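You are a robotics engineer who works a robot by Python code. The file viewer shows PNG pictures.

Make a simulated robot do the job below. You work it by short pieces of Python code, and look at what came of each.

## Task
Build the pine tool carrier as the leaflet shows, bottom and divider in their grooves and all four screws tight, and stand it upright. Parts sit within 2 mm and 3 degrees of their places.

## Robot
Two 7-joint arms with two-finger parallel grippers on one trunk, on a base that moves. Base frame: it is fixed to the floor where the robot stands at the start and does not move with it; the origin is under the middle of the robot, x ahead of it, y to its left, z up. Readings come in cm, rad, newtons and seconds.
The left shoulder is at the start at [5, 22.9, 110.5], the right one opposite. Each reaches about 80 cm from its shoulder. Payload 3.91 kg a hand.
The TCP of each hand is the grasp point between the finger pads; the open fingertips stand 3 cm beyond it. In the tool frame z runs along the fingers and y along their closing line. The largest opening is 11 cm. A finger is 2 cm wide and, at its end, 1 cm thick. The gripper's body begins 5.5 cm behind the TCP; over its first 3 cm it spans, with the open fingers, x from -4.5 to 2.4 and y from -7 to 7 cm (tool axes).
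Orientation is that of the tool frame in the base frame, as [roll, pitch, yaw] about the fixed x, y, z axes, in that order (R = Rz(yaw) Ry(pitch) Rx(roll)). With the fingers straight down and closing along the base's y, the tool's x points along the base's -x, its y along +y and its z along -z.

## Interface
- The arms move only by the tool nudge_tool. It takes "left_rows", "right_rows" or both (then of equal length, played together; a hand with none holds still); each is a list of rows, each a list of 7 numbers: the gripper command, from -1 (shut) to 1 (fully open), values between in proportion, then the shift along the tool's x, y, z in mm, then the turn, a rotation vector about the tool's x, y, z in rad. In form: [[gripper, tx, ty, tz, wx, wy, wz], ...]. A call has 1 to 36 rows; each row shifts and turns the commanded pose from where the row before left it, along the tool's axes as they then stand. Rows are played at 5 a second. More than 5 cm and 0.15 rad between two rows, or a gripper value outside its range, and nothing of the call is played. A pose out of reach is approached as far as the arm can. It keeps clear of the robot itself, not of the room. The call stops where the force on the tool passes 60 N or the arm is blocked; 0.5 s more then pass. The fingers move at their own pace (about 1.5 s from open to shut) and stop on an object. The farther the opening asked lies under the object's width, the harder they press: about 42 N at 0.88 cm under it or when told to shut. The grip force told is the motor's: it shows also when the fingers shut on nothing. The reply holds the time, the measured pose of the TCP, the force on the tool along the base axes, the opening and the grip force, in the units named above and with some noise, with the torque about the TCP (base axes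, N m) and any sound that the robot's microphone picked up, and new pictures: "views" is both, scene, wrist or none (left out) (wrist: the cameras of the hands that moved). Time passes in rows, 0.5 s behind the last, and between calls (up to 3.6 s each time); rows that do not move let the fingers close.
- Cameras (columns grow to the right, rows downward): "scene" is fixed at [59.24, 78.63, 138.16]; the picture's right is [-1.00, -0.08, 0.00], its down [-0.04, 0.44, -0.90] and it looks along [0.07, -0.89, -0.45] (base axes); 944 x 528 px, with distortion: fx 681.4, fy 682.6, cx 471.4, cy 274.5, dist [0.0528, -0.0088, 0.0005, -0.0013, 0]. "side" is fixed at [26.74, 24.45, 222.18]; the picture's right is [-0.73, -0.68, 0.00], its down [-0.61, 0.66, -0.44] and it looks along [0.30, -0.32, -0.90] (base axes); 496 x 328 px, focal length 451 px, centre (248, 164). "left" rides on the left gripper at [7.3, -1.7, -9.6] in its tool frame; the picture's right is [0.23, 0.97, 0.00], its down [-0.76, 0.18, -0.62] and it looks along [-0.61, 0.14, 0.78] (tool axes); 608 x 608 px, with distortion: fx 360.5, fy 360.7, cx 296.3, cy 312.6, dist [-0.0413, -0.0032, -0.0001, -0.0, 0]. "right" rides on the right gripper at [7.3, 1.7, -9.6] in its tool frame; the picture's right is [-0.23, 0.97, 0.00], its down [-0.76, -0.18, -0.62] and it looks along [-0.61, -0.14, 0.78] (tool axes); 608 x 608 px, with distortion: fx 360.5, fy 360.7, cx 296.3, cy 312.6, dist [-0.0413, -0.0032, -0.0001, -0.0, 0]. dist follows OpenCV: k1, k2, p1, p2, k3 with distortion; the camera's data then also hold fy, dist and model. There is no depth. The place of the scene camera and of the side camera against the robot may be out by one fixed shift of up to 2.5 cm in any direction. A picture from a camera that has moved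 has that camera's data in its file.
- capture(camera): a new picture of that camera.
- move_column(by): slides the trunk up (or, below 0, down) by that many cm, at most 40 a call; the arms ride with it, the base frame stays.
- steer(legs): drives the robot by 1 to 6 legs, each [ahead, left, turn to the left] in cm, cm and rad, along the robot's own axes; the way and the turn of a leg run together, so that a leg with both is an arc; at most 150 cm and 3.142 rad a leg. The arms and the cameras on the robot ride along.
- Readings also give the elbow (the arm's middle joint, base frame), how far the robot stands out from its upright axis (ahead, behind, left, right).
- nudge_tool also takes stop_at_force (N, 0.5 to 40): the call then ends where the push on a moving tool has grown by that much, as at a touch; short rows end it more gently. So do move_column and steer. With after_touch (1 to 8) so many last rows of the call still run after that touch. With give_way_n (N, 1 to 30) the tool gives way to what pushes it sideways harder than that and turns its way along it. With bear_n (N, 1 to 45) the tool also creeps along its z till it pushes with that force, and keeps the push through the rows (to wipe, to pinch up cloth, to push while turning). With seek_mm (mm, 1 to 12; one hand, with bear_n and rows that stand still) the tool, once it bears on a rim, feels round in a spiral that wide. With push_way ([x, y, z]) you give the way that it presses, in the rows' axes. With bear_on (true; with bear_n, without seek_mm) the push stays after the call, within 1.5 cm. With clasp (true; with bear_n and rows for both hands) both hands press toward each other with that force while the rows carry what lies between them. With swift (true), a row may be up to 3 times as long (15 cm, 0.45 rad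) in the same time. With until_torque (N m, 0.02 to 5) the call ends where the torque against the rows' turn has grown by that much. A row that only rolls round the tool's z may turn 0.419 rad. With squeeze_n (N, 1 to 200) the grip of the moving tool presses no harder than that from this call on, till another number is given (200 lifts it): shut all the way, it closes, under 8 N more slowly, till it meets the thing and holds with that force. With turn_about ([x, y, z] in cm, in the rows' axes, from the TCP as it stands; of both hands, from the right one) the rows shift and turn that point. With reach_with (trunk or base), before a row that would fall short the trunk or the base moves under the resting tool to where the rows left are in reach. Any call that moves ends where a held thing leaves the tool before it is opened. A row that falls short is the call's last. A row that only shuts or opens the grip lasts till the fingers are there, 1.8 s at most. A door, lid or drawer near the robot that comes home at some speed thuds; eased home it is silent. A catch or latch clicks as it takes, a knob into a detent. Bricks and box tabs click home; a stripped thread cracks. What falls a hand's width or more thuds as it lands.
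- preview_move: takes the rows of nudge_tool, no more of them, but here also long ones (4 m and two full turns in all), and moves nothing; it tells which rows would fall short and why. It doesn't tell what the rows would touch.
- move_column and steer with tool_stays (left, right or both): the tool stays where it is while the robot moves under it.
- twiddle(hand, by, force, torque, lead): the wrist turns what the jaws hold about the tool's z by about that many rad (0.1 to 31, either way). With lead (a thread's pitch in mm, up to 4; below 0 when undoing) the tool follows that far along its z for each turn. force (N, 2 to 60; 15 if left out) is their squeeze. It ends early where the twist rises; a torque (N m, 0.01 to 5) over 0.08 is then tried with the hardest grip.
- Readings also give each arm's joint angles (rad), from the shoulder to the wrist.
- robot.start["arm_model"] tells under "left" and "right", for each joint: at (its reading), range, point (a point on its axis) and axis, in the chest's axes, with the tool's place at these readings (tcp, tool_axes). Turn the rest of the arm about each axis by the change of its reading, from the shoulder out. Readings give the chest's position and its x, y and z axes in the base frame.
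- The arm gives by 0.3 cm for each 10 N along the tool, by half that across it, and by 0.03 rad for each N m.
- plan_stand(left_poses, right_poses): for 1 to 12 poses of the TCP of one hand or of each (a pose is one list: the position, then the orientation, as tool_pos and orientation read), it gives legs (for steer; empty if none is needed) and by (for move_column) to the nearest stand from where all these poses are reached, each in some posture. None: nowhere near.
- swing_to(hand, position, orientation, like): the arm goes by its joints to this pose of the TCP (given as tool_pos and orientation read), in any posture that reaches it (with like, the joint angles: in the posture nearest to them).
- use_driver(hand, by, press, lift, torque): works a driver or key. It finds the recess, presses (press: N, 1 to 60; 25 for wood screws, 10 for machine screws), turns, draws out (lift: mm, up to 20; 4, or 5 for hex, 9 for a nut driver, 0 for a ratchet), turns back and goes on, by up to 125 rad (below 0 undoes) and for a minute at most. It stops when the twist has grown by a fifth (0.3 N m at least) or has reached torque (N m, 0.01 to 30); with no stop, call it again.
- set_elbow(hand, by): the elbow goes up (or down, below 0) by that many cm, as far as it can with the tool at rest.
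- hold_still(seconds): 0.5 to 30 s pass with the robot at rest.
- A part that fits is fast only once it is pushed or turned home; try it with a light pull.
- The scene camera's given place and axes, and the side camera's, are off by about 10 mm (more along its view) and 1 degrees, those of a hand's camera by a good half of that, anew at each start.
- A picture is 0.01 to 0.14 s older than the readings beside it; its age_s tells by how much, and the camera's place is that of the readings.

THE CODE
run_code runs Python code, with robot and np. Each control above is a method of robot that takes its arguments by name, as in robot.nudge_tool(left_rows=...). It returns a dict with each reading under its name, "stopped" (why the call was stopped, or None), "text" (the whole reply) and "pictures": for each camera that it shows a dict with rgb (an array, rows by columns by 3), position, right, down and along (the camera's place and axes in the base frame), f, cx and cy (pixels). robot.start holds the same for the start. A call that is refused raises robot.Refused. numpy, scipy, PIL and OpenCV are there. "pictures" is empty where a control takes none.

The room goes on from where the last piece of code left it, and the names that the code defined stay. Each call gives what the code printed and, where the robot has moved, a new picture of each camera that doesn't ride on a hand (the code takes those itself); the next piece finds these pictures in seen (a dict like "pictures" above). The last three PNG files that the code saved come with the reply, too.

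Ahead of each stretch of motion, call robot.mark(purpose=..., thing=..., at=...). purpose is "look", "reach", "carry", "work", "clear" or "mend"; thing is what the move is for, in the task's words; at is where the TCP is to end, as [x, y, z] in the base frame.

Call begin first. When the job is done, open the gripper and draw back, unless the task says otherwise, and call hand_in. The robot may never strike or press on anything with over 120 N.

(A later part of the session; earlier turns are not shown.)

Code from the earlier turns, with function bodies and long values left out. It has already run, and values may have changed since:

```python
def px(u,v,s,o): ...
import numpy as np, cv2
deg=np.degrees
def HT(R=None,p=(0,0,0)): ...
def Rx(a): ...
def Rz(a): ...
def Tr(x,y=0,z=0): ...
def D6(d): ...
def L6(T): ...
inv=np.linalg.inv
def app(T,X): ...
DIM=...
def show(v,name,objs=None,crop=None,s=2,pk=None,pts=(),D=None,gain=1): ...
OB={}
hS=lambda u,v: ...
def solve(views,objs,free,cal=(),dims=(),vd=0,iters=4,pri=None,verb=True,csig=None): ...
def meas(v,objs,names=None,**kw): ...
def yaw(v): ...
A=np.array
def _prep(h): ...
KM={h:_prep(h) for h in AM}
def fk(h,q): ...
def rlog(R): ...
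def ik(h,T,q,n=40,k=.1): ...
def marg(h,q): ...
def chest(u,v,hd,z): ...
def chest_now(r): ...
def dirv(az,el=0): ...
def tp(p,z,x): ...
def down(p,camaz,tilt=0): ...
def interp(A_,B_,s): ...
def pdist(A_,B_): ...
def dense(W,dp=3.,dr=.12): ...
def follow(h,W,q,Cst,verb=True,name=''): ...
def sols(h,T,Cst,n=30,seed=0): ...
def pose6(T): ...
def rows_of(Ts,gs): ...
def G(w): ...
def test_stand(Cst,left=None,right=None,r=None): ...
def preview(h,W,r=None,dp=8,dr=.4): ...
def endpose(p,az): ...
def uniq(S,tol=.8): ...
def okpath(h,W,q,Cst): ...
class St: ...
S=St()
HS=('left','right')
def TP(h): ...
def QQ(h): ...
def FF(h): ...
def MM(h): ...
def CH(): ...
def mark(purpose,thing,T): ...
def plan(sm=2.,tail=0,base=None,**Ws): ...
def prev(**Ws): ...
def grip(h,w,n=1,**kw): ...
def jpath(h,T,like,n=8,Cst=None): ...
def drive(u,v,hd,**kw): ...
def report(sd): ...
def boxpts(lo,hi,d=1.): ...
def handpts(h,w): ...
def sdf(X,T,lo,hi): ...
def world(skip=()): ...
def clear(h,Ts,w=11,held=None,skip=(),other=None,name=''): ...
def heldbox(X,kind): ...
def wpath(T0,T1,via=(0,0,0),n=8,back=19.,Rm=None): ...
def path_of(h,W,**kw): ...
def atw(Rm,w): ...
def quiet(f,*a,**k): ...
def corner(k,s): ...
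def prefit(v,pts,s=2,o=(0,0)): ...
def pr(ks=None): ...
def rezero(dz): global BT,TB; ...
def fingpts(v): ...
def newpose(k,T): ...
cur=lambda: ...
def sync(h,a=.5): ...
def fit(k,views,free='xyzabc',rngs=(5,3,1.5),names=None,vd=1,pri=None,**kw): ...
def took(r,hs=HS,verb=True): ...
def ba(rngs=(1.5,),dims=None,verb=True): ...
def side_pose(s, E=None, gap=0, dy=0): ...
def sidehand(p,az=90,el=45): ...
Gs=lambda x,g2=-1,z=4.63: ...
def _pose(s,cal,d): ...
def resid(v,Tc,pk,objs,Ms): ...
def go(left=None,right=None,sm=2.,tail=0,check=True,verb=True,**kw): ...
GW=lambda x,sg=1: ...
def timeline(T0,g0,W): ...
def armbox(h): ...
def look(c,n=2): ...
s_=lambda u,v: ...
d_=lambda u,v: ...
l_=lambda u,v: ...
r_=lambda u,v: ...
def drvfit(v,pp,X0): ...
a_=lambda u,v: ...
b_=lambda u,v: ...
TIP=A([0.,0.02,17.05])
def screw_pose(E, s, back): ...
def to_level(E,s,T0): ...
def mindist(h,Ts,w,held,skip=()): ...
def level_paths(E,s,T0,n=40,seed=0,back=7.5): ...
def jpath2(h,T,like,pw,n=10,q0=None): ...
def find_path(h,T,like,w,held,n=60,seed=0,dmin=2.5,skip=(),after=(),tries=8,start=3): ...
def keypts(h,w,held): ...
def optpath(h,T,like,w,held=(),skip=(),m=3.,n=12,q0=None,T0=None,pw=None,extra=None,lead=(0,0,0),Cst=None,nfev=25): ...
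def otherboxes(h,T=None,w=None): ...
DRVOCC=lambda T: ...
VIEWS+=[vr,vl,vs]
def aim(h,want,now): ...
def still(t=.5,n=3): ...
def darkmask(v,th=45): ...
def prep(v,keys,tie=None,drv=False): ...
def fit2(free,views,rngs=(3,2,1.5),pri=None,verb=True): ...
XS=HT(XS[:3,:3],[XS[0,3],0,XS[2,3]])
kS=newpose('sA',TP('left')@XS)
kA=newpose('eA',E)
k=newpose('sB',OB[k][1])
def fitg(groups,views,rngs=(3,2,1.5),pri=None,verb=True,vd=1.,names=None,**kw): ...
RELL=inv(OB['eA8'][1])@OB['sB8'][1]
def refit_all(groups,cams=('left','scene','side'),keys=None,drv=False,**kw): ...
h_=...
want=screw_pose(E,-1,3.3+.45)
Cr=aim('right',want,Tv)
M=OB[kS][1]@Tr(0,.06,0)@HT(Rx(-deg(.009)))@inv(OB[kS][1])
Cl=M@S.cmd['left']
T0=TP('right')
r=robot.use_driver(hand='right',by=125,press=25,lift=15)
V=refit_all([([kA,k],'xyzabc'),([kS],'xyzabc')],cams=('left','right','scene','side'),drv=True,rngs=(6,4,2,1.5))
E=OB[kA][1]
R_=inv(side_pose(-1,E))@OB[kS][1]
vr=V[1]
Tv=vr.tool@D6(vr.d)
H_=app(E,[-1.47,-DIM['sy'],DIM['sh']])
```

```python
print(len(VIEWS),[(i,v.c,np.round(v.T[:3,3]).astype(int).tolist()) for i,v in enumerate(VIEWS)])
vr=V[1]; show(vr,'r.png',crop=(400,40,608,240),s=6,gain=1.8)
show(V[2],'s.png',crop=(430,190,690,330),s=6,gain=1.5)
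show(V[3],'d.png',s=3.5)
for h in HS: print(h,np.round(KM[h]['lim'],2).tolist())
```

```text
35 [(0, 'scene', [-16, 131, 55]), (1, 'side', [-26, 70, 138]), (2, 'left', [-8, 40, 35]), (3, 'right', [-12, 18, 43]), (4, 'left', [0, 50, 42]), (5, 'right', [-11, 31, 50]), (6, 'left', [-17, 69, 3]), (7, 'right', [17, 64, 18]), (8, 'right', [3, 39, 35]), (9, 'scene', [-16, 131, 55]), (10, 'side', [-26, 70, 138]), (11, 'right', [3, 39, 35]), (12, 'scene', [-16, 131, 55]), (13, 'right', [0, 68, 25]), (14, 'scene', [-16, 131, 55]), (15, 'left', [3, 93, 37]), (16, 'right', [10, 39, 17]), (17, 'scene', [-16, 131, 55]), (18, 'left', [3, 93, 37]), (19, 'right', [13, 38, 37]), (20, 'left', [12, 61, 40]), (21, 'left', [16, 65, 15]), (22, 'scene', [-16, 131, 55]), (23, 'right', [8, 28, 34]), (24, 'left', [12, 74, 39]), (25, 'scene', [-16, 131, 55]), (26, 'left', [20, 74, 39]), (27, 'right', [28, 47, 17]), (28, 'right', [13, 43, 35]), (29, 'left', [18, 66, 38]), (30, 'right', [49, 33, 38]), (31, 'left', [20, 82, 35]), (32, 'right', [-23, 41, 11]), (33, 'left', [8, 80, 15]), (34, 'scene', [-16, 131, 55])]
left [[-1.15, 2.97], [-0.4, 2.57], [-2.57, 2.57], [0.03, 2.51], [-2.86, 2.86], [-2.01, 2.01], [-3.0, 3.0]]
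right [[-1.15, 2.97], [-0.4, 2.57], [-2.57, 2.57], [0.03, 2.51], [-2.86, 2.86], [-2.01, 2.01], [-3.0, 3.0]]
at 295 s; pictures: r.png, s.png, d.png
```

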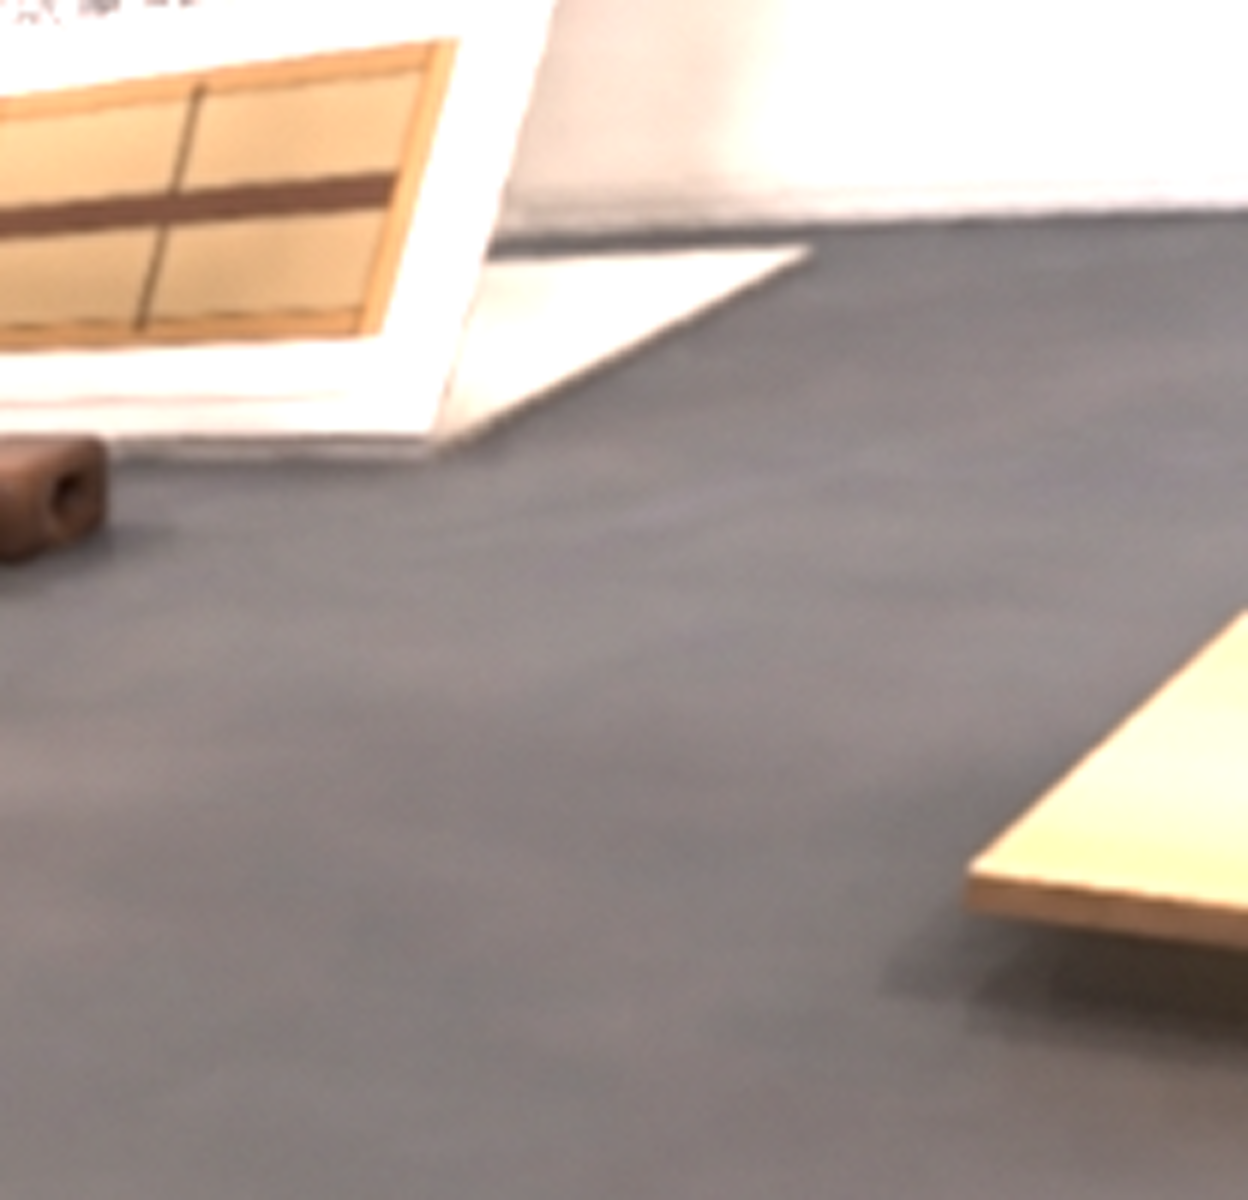

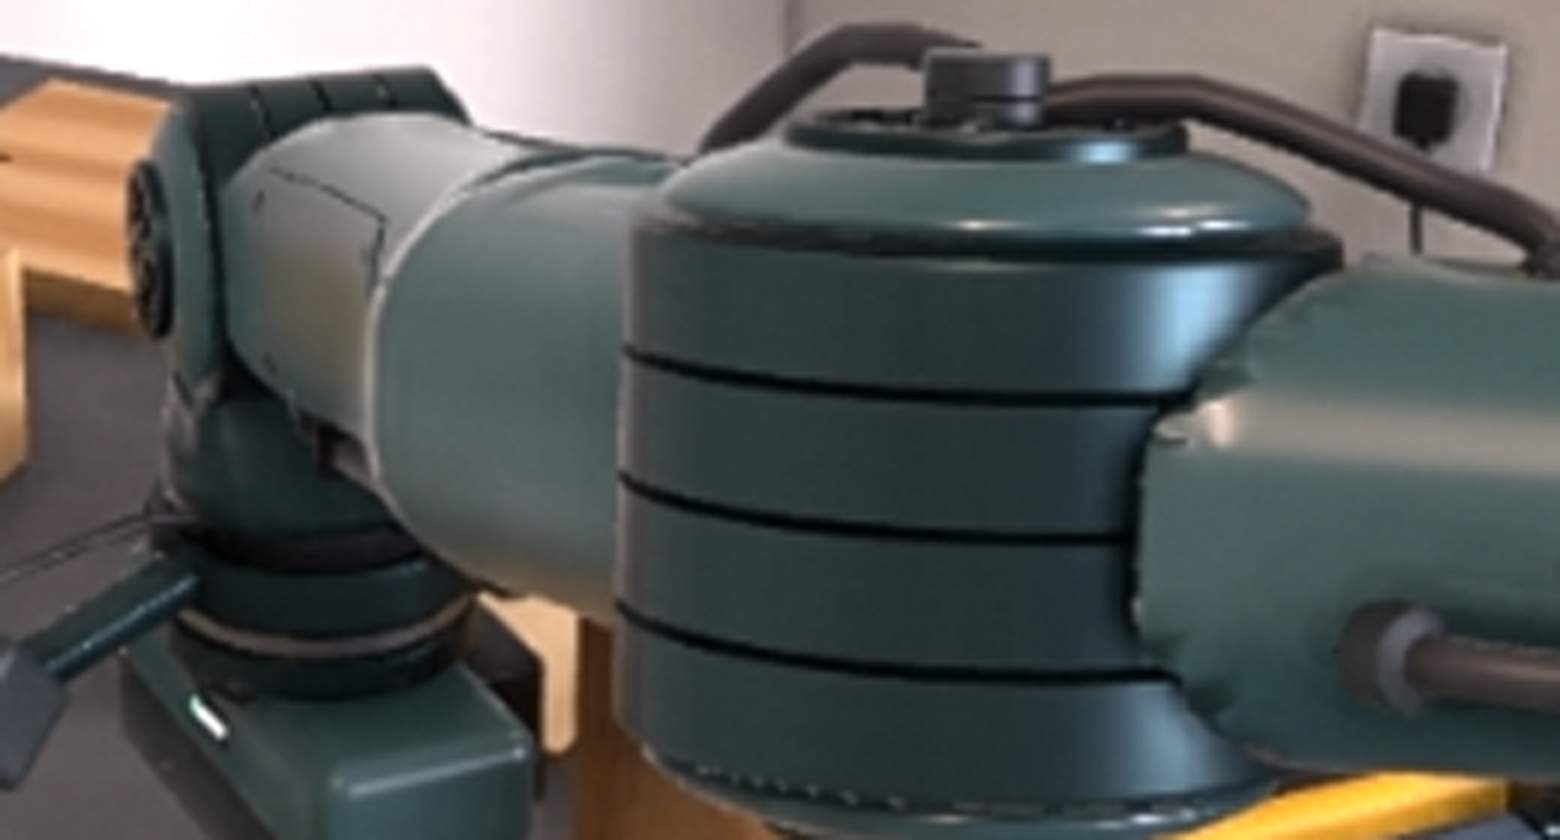

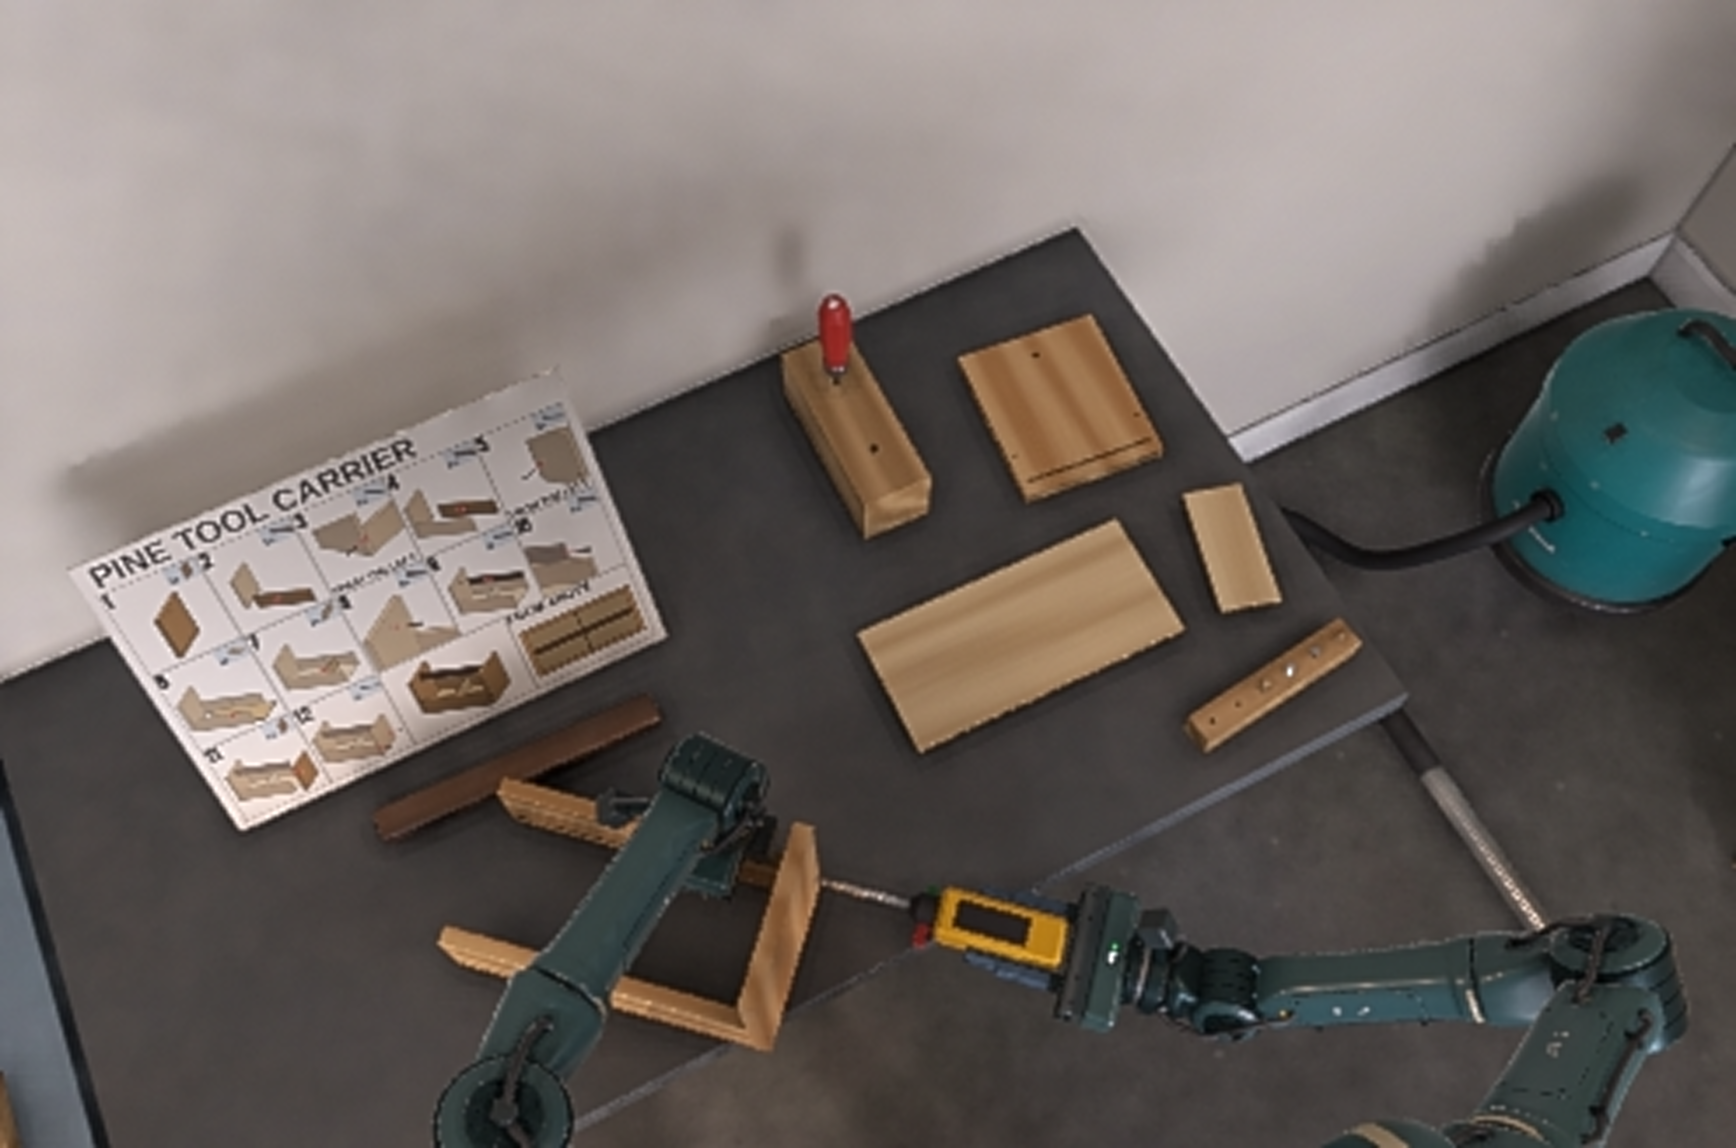

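```python
vd=V[3]
for p_ in [(1385,720),(1540,920),(1290,515),(1400,560),(1540,510),(1600,610)]: print(p_,np.round(vd.onh(A(p_)/3.5,-80.5)))
print('nozzle (scene)',np.round(VIEWS[34].onh(A([[795,480],[808,497],[810,470],[650,437]]),-80.5)))
out=[]
B_=OB['bot'][1]; cn=app(B_,[[sx*14,sy*6.6,sz] for sx in(-1,1) for sy in(-1,1) for sz in(0,-1.4)])
for i,v in enumerate(VIEWS):
    cz=app(inv(v.T),cn); ok=cz[:,2]>3
    if not ok.any(): continue
    uv=v.proj(cn[ok]); ins=(uv[:,0]>0)&(uv[:,0]<v.img.shape[1])&(uv[:,1]>0)&(uv[:,1]<(420 if v.c in HS else 999))&(np.hypot(cz[ok,0],cz[ok,1])<1.3*cz[ok,2])
    o=v.T[:3,3]; el=deg(np.arctan2(o[2],np.hypot(*(o[:2]-B_[:2,3]))))
    if ins.any() and el<40: print(i,v.c,int(ins.sum()),round(el),np.round(uv[ins].min(0)),np.round(uv[ins].max(0)))
```

```text
(1385, 720) [[ 14. -35. -80.]]
(1540, 920) [[-21. -37. -80.]]
(1290, 515) [[ 49. -41. -80.]]
(1400, 560) [[ 34. -52. -80.]]
(1540, 510) [[ 32. -77. -80.]]
(1600, 610) [[ 14. -74. -81.]]
nozzle (scene) [[-35. -36. -80.]
 [-38. -30. -80.]
 [-39. -42. -80.]
 [  4. -37. -80.]]
0 scene 8 27 [449. 236.] [580. 323.]
6 left 4 3 [287.  66.] [319. 135.]
9 scene 8 27 [449. 236.] [580. 323.]
12 scene 8 27 [449. 236.] [580. 323.]
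13 right 2 30 [292. 384.] [292. 394.]
14 scene 8 27 [449. 236.] [580. 323.]
15 left 6 29 [346.  90.] [444. 156.]
17 scene 8 27 [449. 236.] [580. 323.]
18 left 6 29 [346.  90.] [444. 156.]
22 scene 8 27 [449. 236.] [580. 323.]
25 scene 8 27 [449. 236.] [580. 323.]
31 left 4 34 [339. 346.] [437. 372.]
34 scene 8 27 [449. 236.] [580. 323.]
at 295 s; pictures: none, as the robot has not moved
```

```python
show(VIEWS[6],'a.png',crop=(230,20,400,190),s=7,gain=1.7)
show(VIEWS[12],'b.png',crop=(440,205,640,335),s=8,gain=1.7)
show(VIEWS[15],'c.png',crop=(320,50,480,180),s=8,gain=1.7)
```

```text
at 295 s; pictures: a.png, b.png, c.png
```

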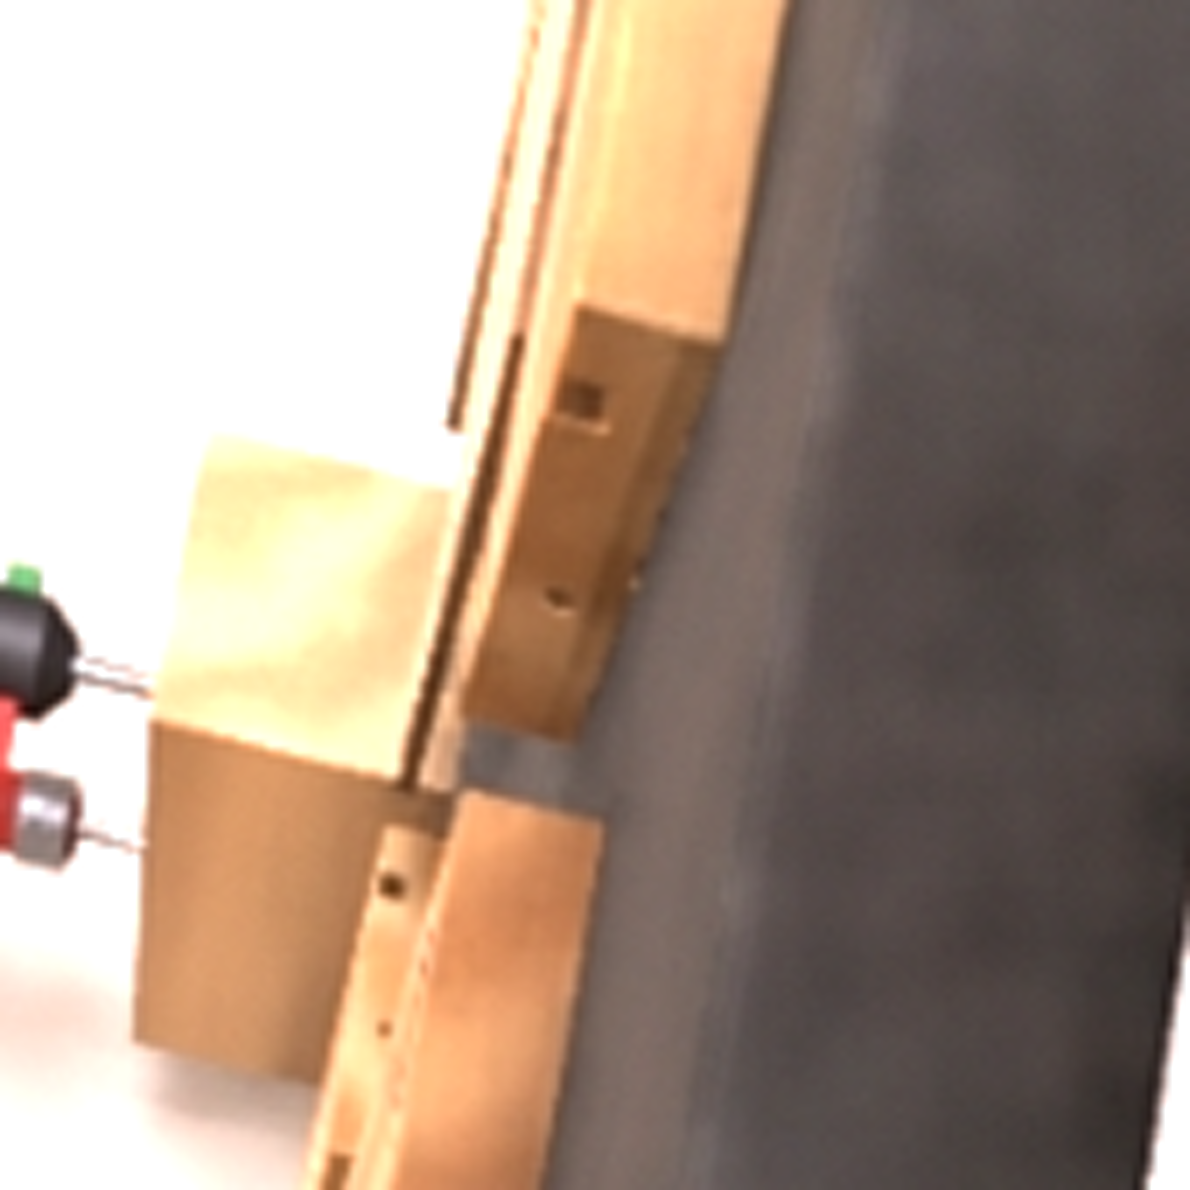

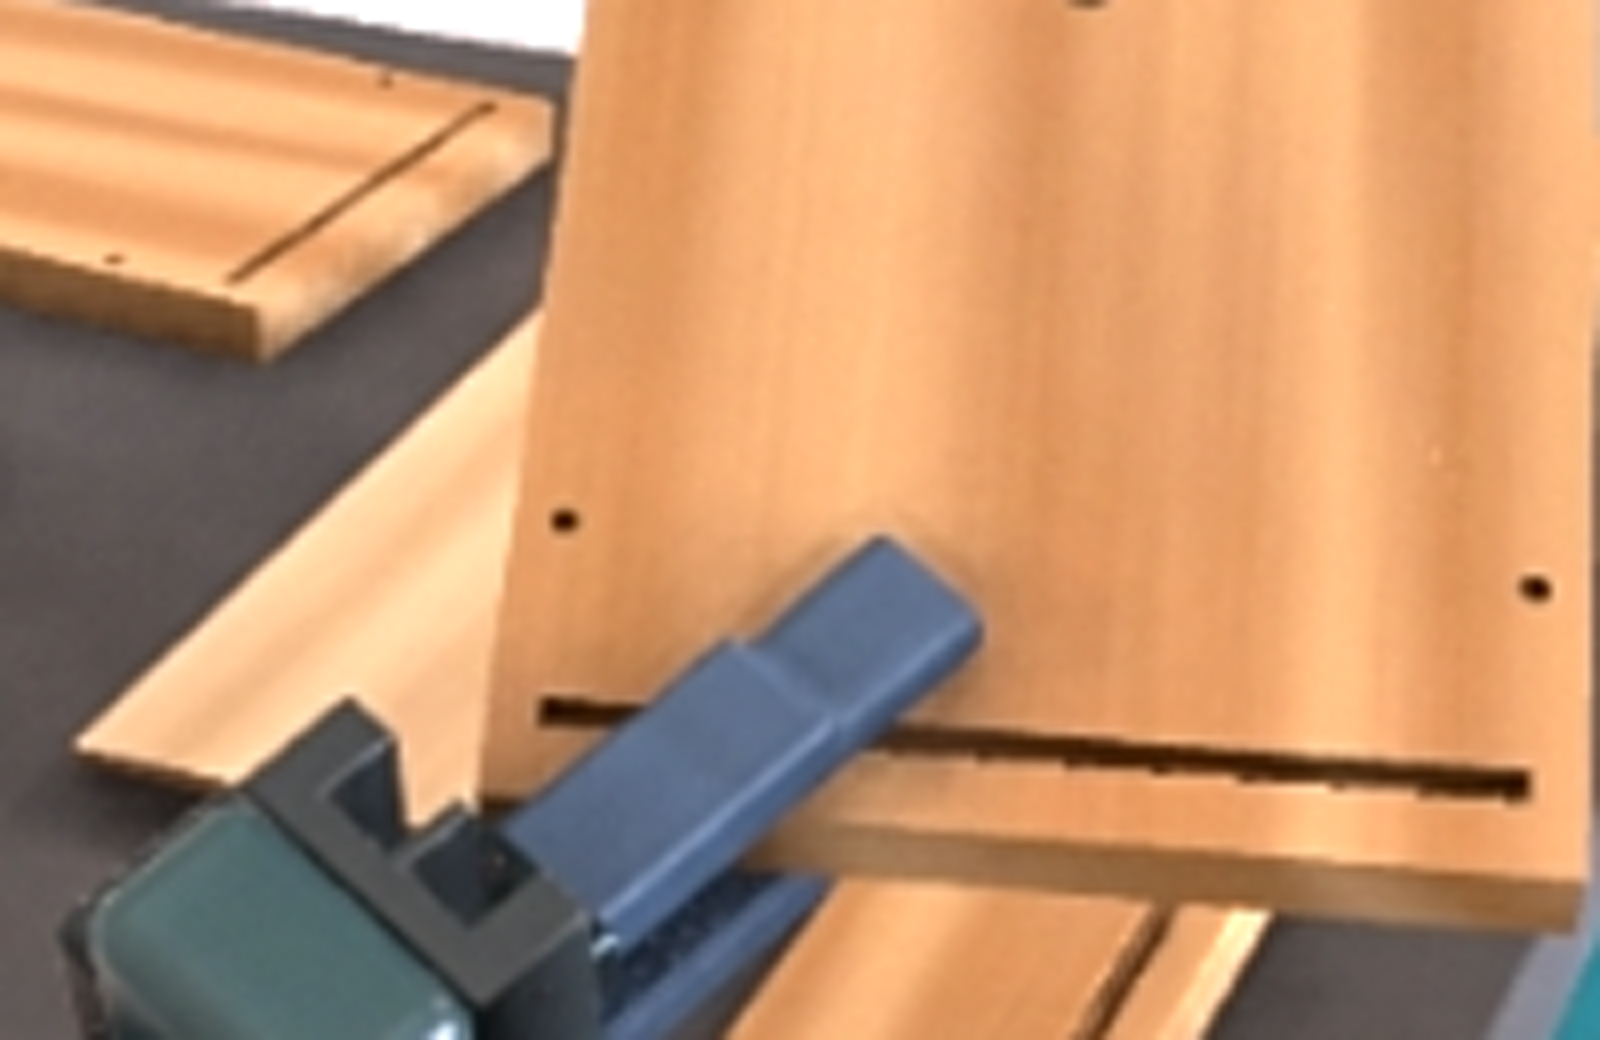

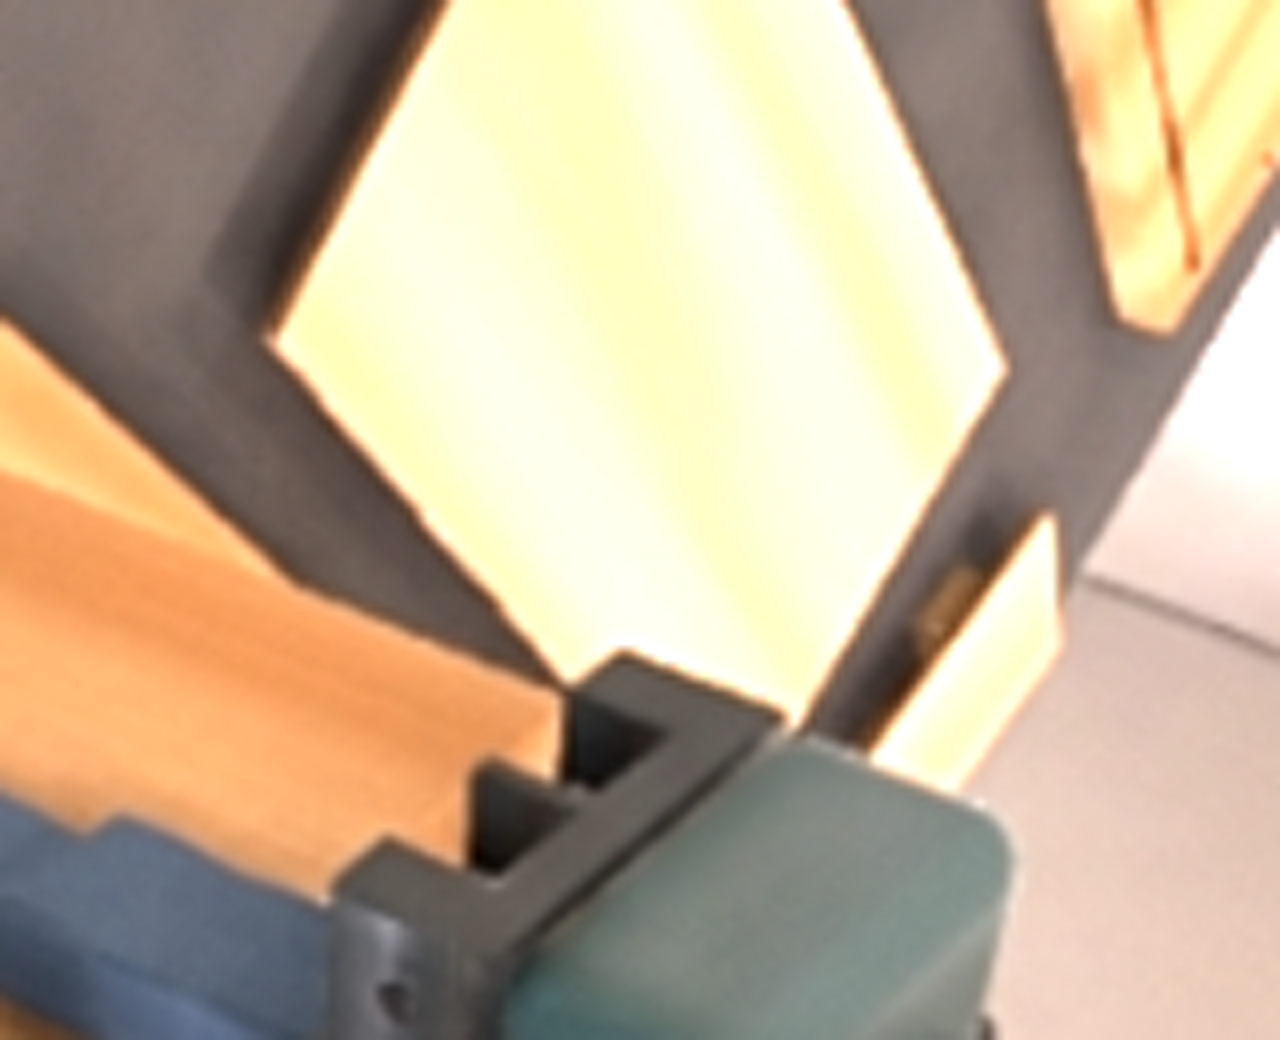

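```python
R1=TP('right')@Tr(0,0,-8)
mark('clear','driver',R1)
Cl=Tr(0,0,-.05)@interp(S.cmd['left'],TP('left'),.85)
go(right=[(TP('right')@Tr(0,0,-1.2),.6),(R1,2.5)],left=[(Cl,-4)],tail=1)
still(.5,1)
V=refit_all([([kA,k],'xyzabc'),([kS],'xyzabc')],cams=('left','right','scene','side'),drv=True)
E=OB[kA][1]; R_=inv(side_pose(-1,E))@OB[kS][1]; print('right rel',np.round(L6(R_),3),'hole off',np.round(app(R_,h_)-h_,3))
print('in hand',np.round(L6(inv(XS)@inv(TP('left'))@OB[kS][1]),3))
vr=V[1]; show(vr,'r.png',crop=(440,70,608,200),s=8,gain=1.6); show(vr,'r2.png',crop=(120,40,360,240),s=5)
```

```text
preview 7 rows: every row is in reach
L [13.52 63.52  4.98] err [-0.18 -0.21  0.09] [-0.001  0.004 -0.004] F [-0.8 -0.3  4.1] M [ 0.   -0.01 -0.25] w 1.5 42.0 q [ 1.51  0.2  -1.85  1.1  -1.49  1.29  1.77]
R [-8.3  39.74  4.41] err [ 0.12  0.12 -0.1 ] [ 0.002  0.009 -0.   ] F [-0.8 -0.2 -3.8] M [-0.06  0.05  0.01] w 4.18 41.5 q [ 0.55  1.26 -1.61  2.   -2.12 -0.74 -0.27]
{'left': array([-1.2, -0.3,  3.6]), 'right': array([ 0. ,  0.1, -3.2])}
fit [('left', 225, 0.07), ('right', 111, 0.16), ('scene', 472, 0.18), ('side', 81, 0.21)]
eA9 [ 4.323 63.51  -0.087] 47.29 up [-0.001  0.004  1.   ]
   sd xyzabc [0.016 0.031 0.027 0.002 0.002 0.002]
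sA6 [18.51  68.781 -0.086] 47.47 up [0.001 0.021 1.   ]
   sd xyzabc [0.042 0.053 0.026 0.002 0.002 0.002]
right rel [ 0.036 -0.087  0.036  0.018 -0.002  0.003] hole off [ 0.029 -0.21   0.014]
in hand [ 0.011 -0.165 -0.246  0.013  0.    -0.001]
at 298 s; pictures: scene, side, r.png, r2.png
```

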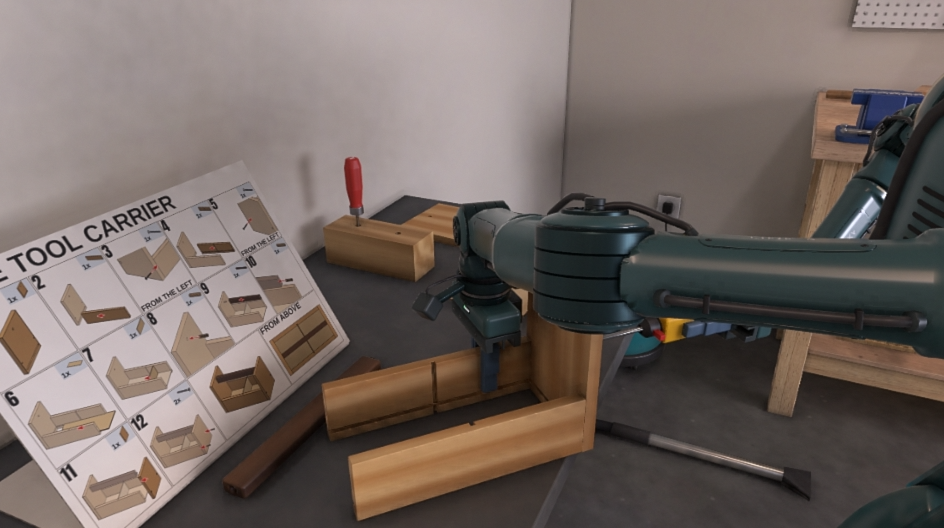

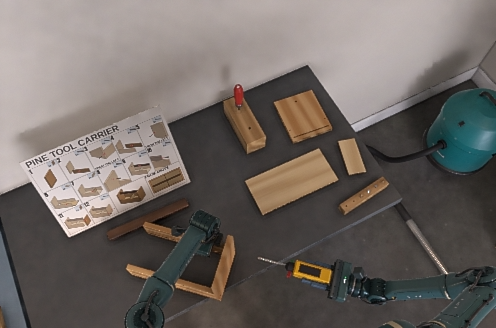

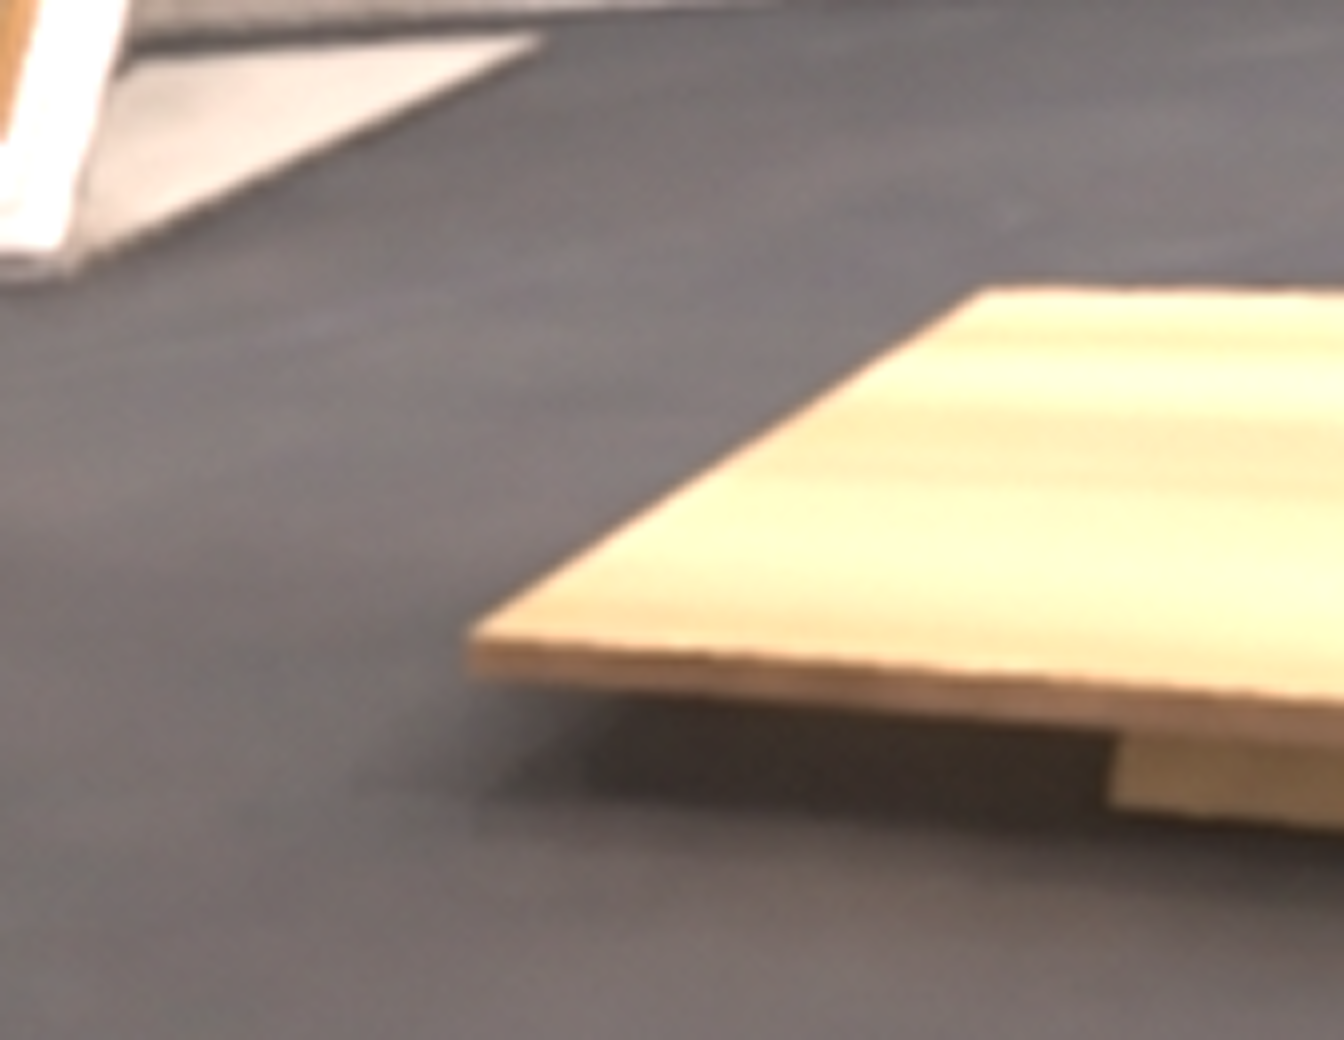

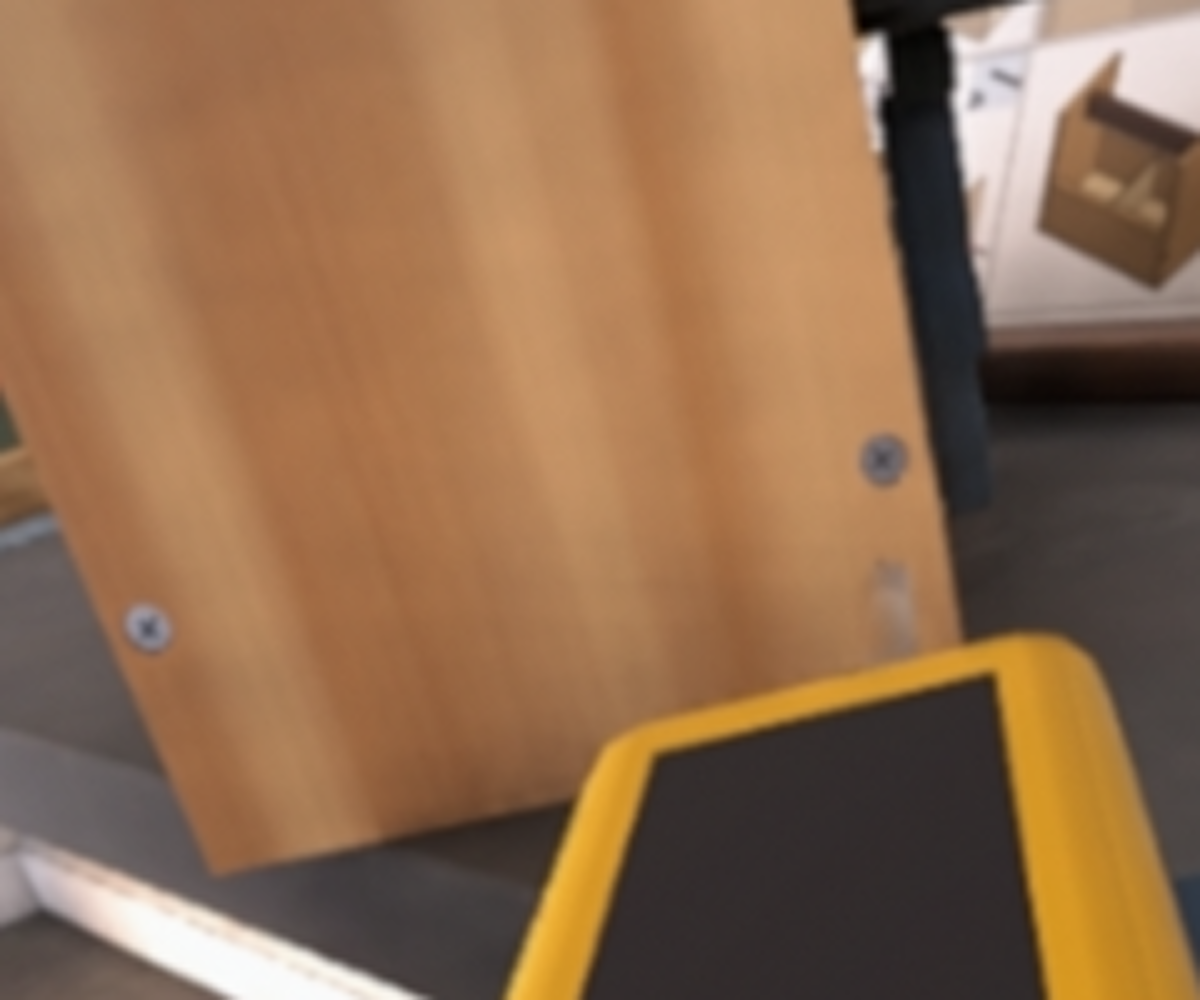

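```python
B_=OB['bot'][1]
for p_ in [(1108,808),(1340,830)]:
    X=vr.onh(px(*p_,8,(440,70)),0.0)[0]; print('batten foot',np.round(X,2),'in board',np.round(app(inv(B_),X),2))
for p_ in [(467,637),(467,678),(985,288)]:
    X=vr.onh(px(*p_,8,(440,70)),1.6 if p_[1]!=678 else 1.2)[0]; print('corner',np.round(X,2),'in board',np.round(app(inv(B_),X),2))
for v in V: v.d[:]=0
OB[kS]=('side',TP('left')@XS); OB[kA]=('end',HT(Rz(47.3),[4.32,63.5,-.03])); OB[k]=('side',OB[kA][1]@RELL)
print('hand',np.round(L6(inv(side_pose(-1,OB[kA][1]))@OB[kS][1]),3))
fitg([([kA,k],'xyc'),([kS],'xyzabc')],V,rngs=(2,1.5,1.5))
E=OB[kA][1]; R_=inv(side_pose(-1,E))@OB[kS][1]; print('right rel',np.round(L6(R_),3),'hole off',np.round(app(R_,h_)-h_,3))
print('in hand',np.round(L6(inv(XS)@inv(TP('left'))@OB[kS][1]),3))
show(V[0],'l.png',cur(),pk=V[0].pk); show(vr,'r.png',cur(),crop=(440,70,608,200),s=8,gain=1.6)
```

```text
batten foot [16.64 38.87  0.  ] in board [ 8.9   5.45 -1.39]
batten foot [16.66 37.16  0.  ] in board [ 7.19  5.4  -1.39]
corner [15.05 43.87  1.6 ] in board [13.87  7.14  0.21]
corner [15.15 43.87  1.2 ] in board [13.87  7.04 -0.19]
corner [28.08 43.68  1.6 ] in board [13.94 -5.88  0.21]
hand [ 0.033  0.08   0.191  0.009 -0.001  0.004]
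fit [('left', 242, 0.06), ('right', 113, 0.18), ('scene', 472, 0.16), ('side', 81, 0.17)]
eA9 [ 4.34  63.518 -0.03 ] 47.42 up [0. 0. 1.]
   sd xyc [0.012 0.019 0.001]
sA6 [18.434 68.893  0.048] 47.43 up [0.001 0.01  1.   ]
   sd xyzabc [0.041 0.049 0.018 0.002 0.002 0.002]
right rel [ 0.036  0.024  0.078  0.01  -0.     0.   ] hole off [ 0.034 -0.026  0.071]
in hand [ 0.043 -0.033 -0.114  0.002  0.001 -0.002]
at 298 s; pictures: l.png, r.png
```

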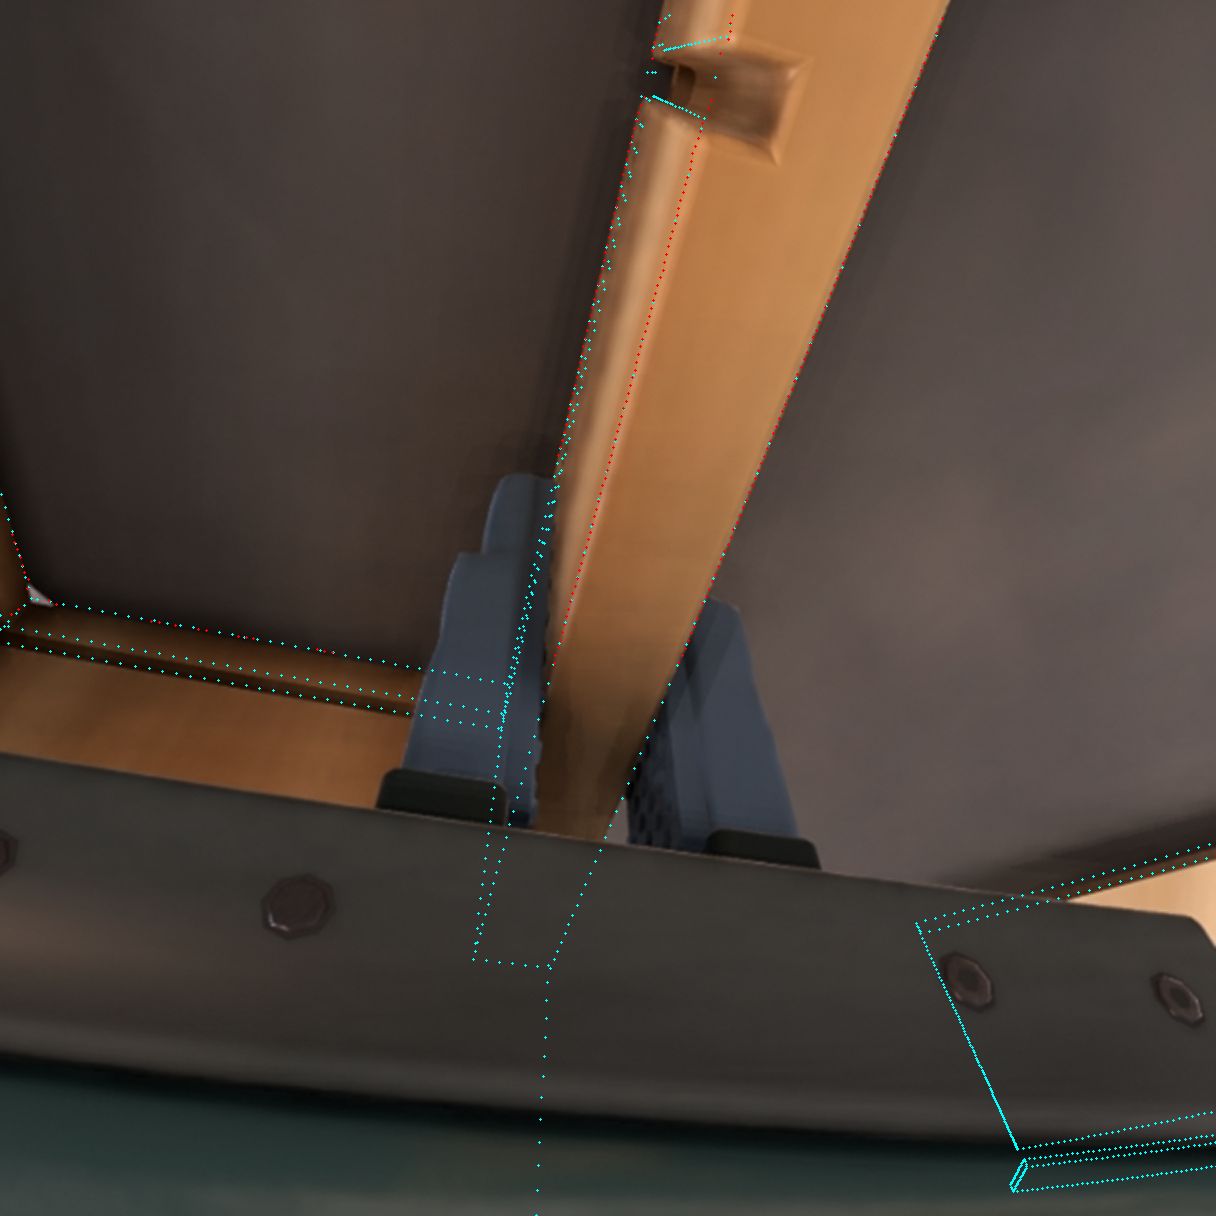

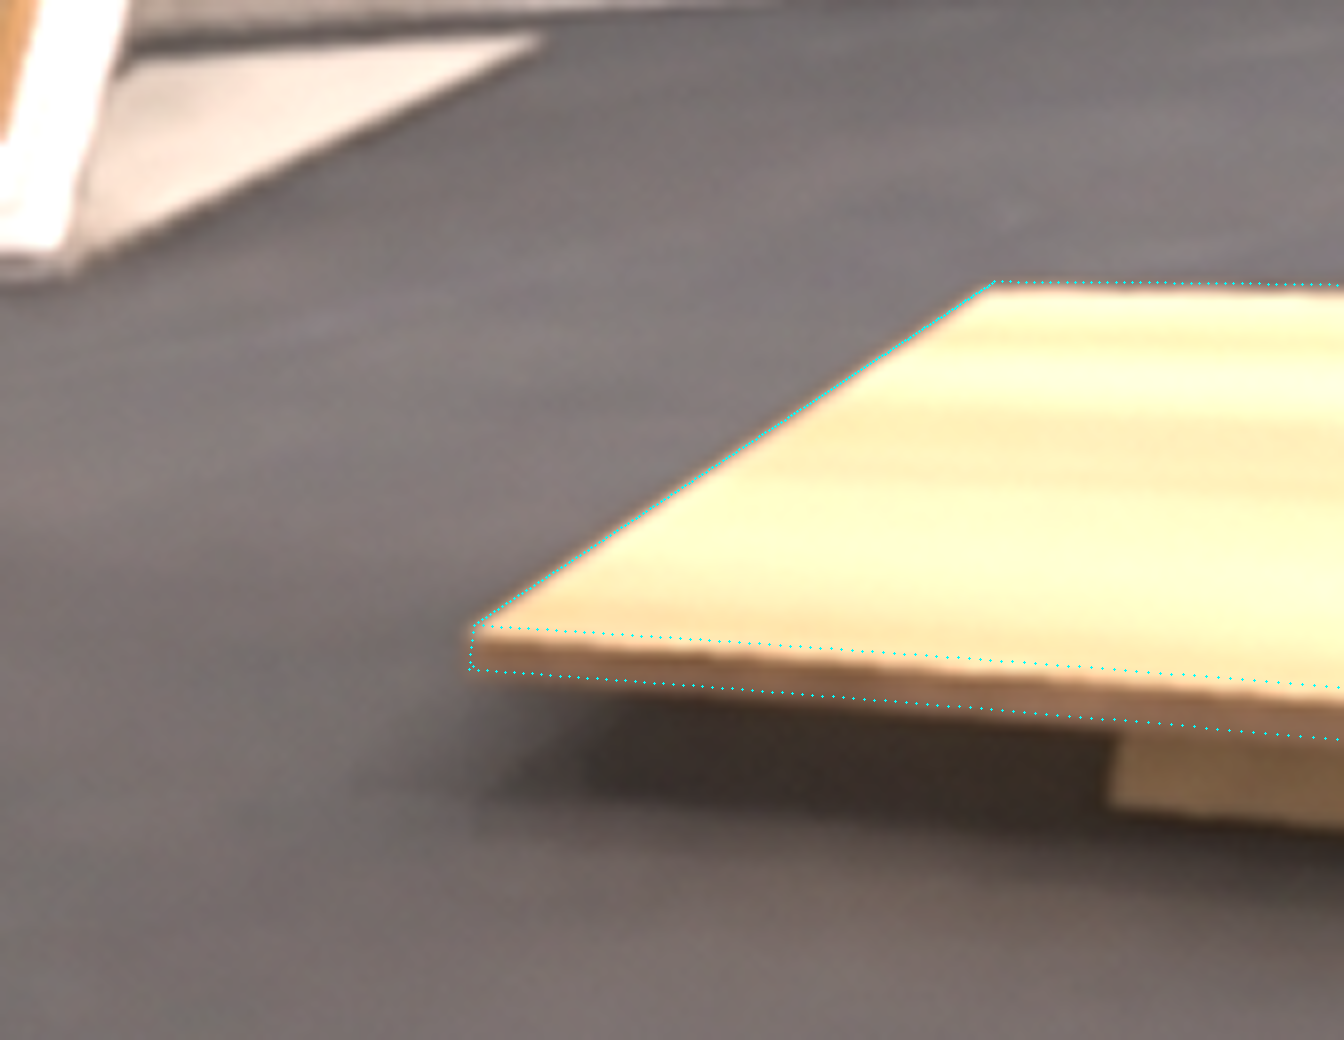

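```python
RELR=inv(OB[kA][1])@OB[kS][1]
for v in V: v.keys=[kA,k,kS,'han']
Hn=OB['han'][1]
show(V[2],'s.png',cur(),crop=(210,340,400,510),s=7,gain=1.8)
show(V[1],'r.png',cur(),crop=(295,75,425,135),s=10,gain=1.8)
show(V[3],'d.png',cur(),crop=(95,185,205,255),s=12,gain=1.5)
```

```text
at 298 s; pictures: s.png, r.png, d.png
```

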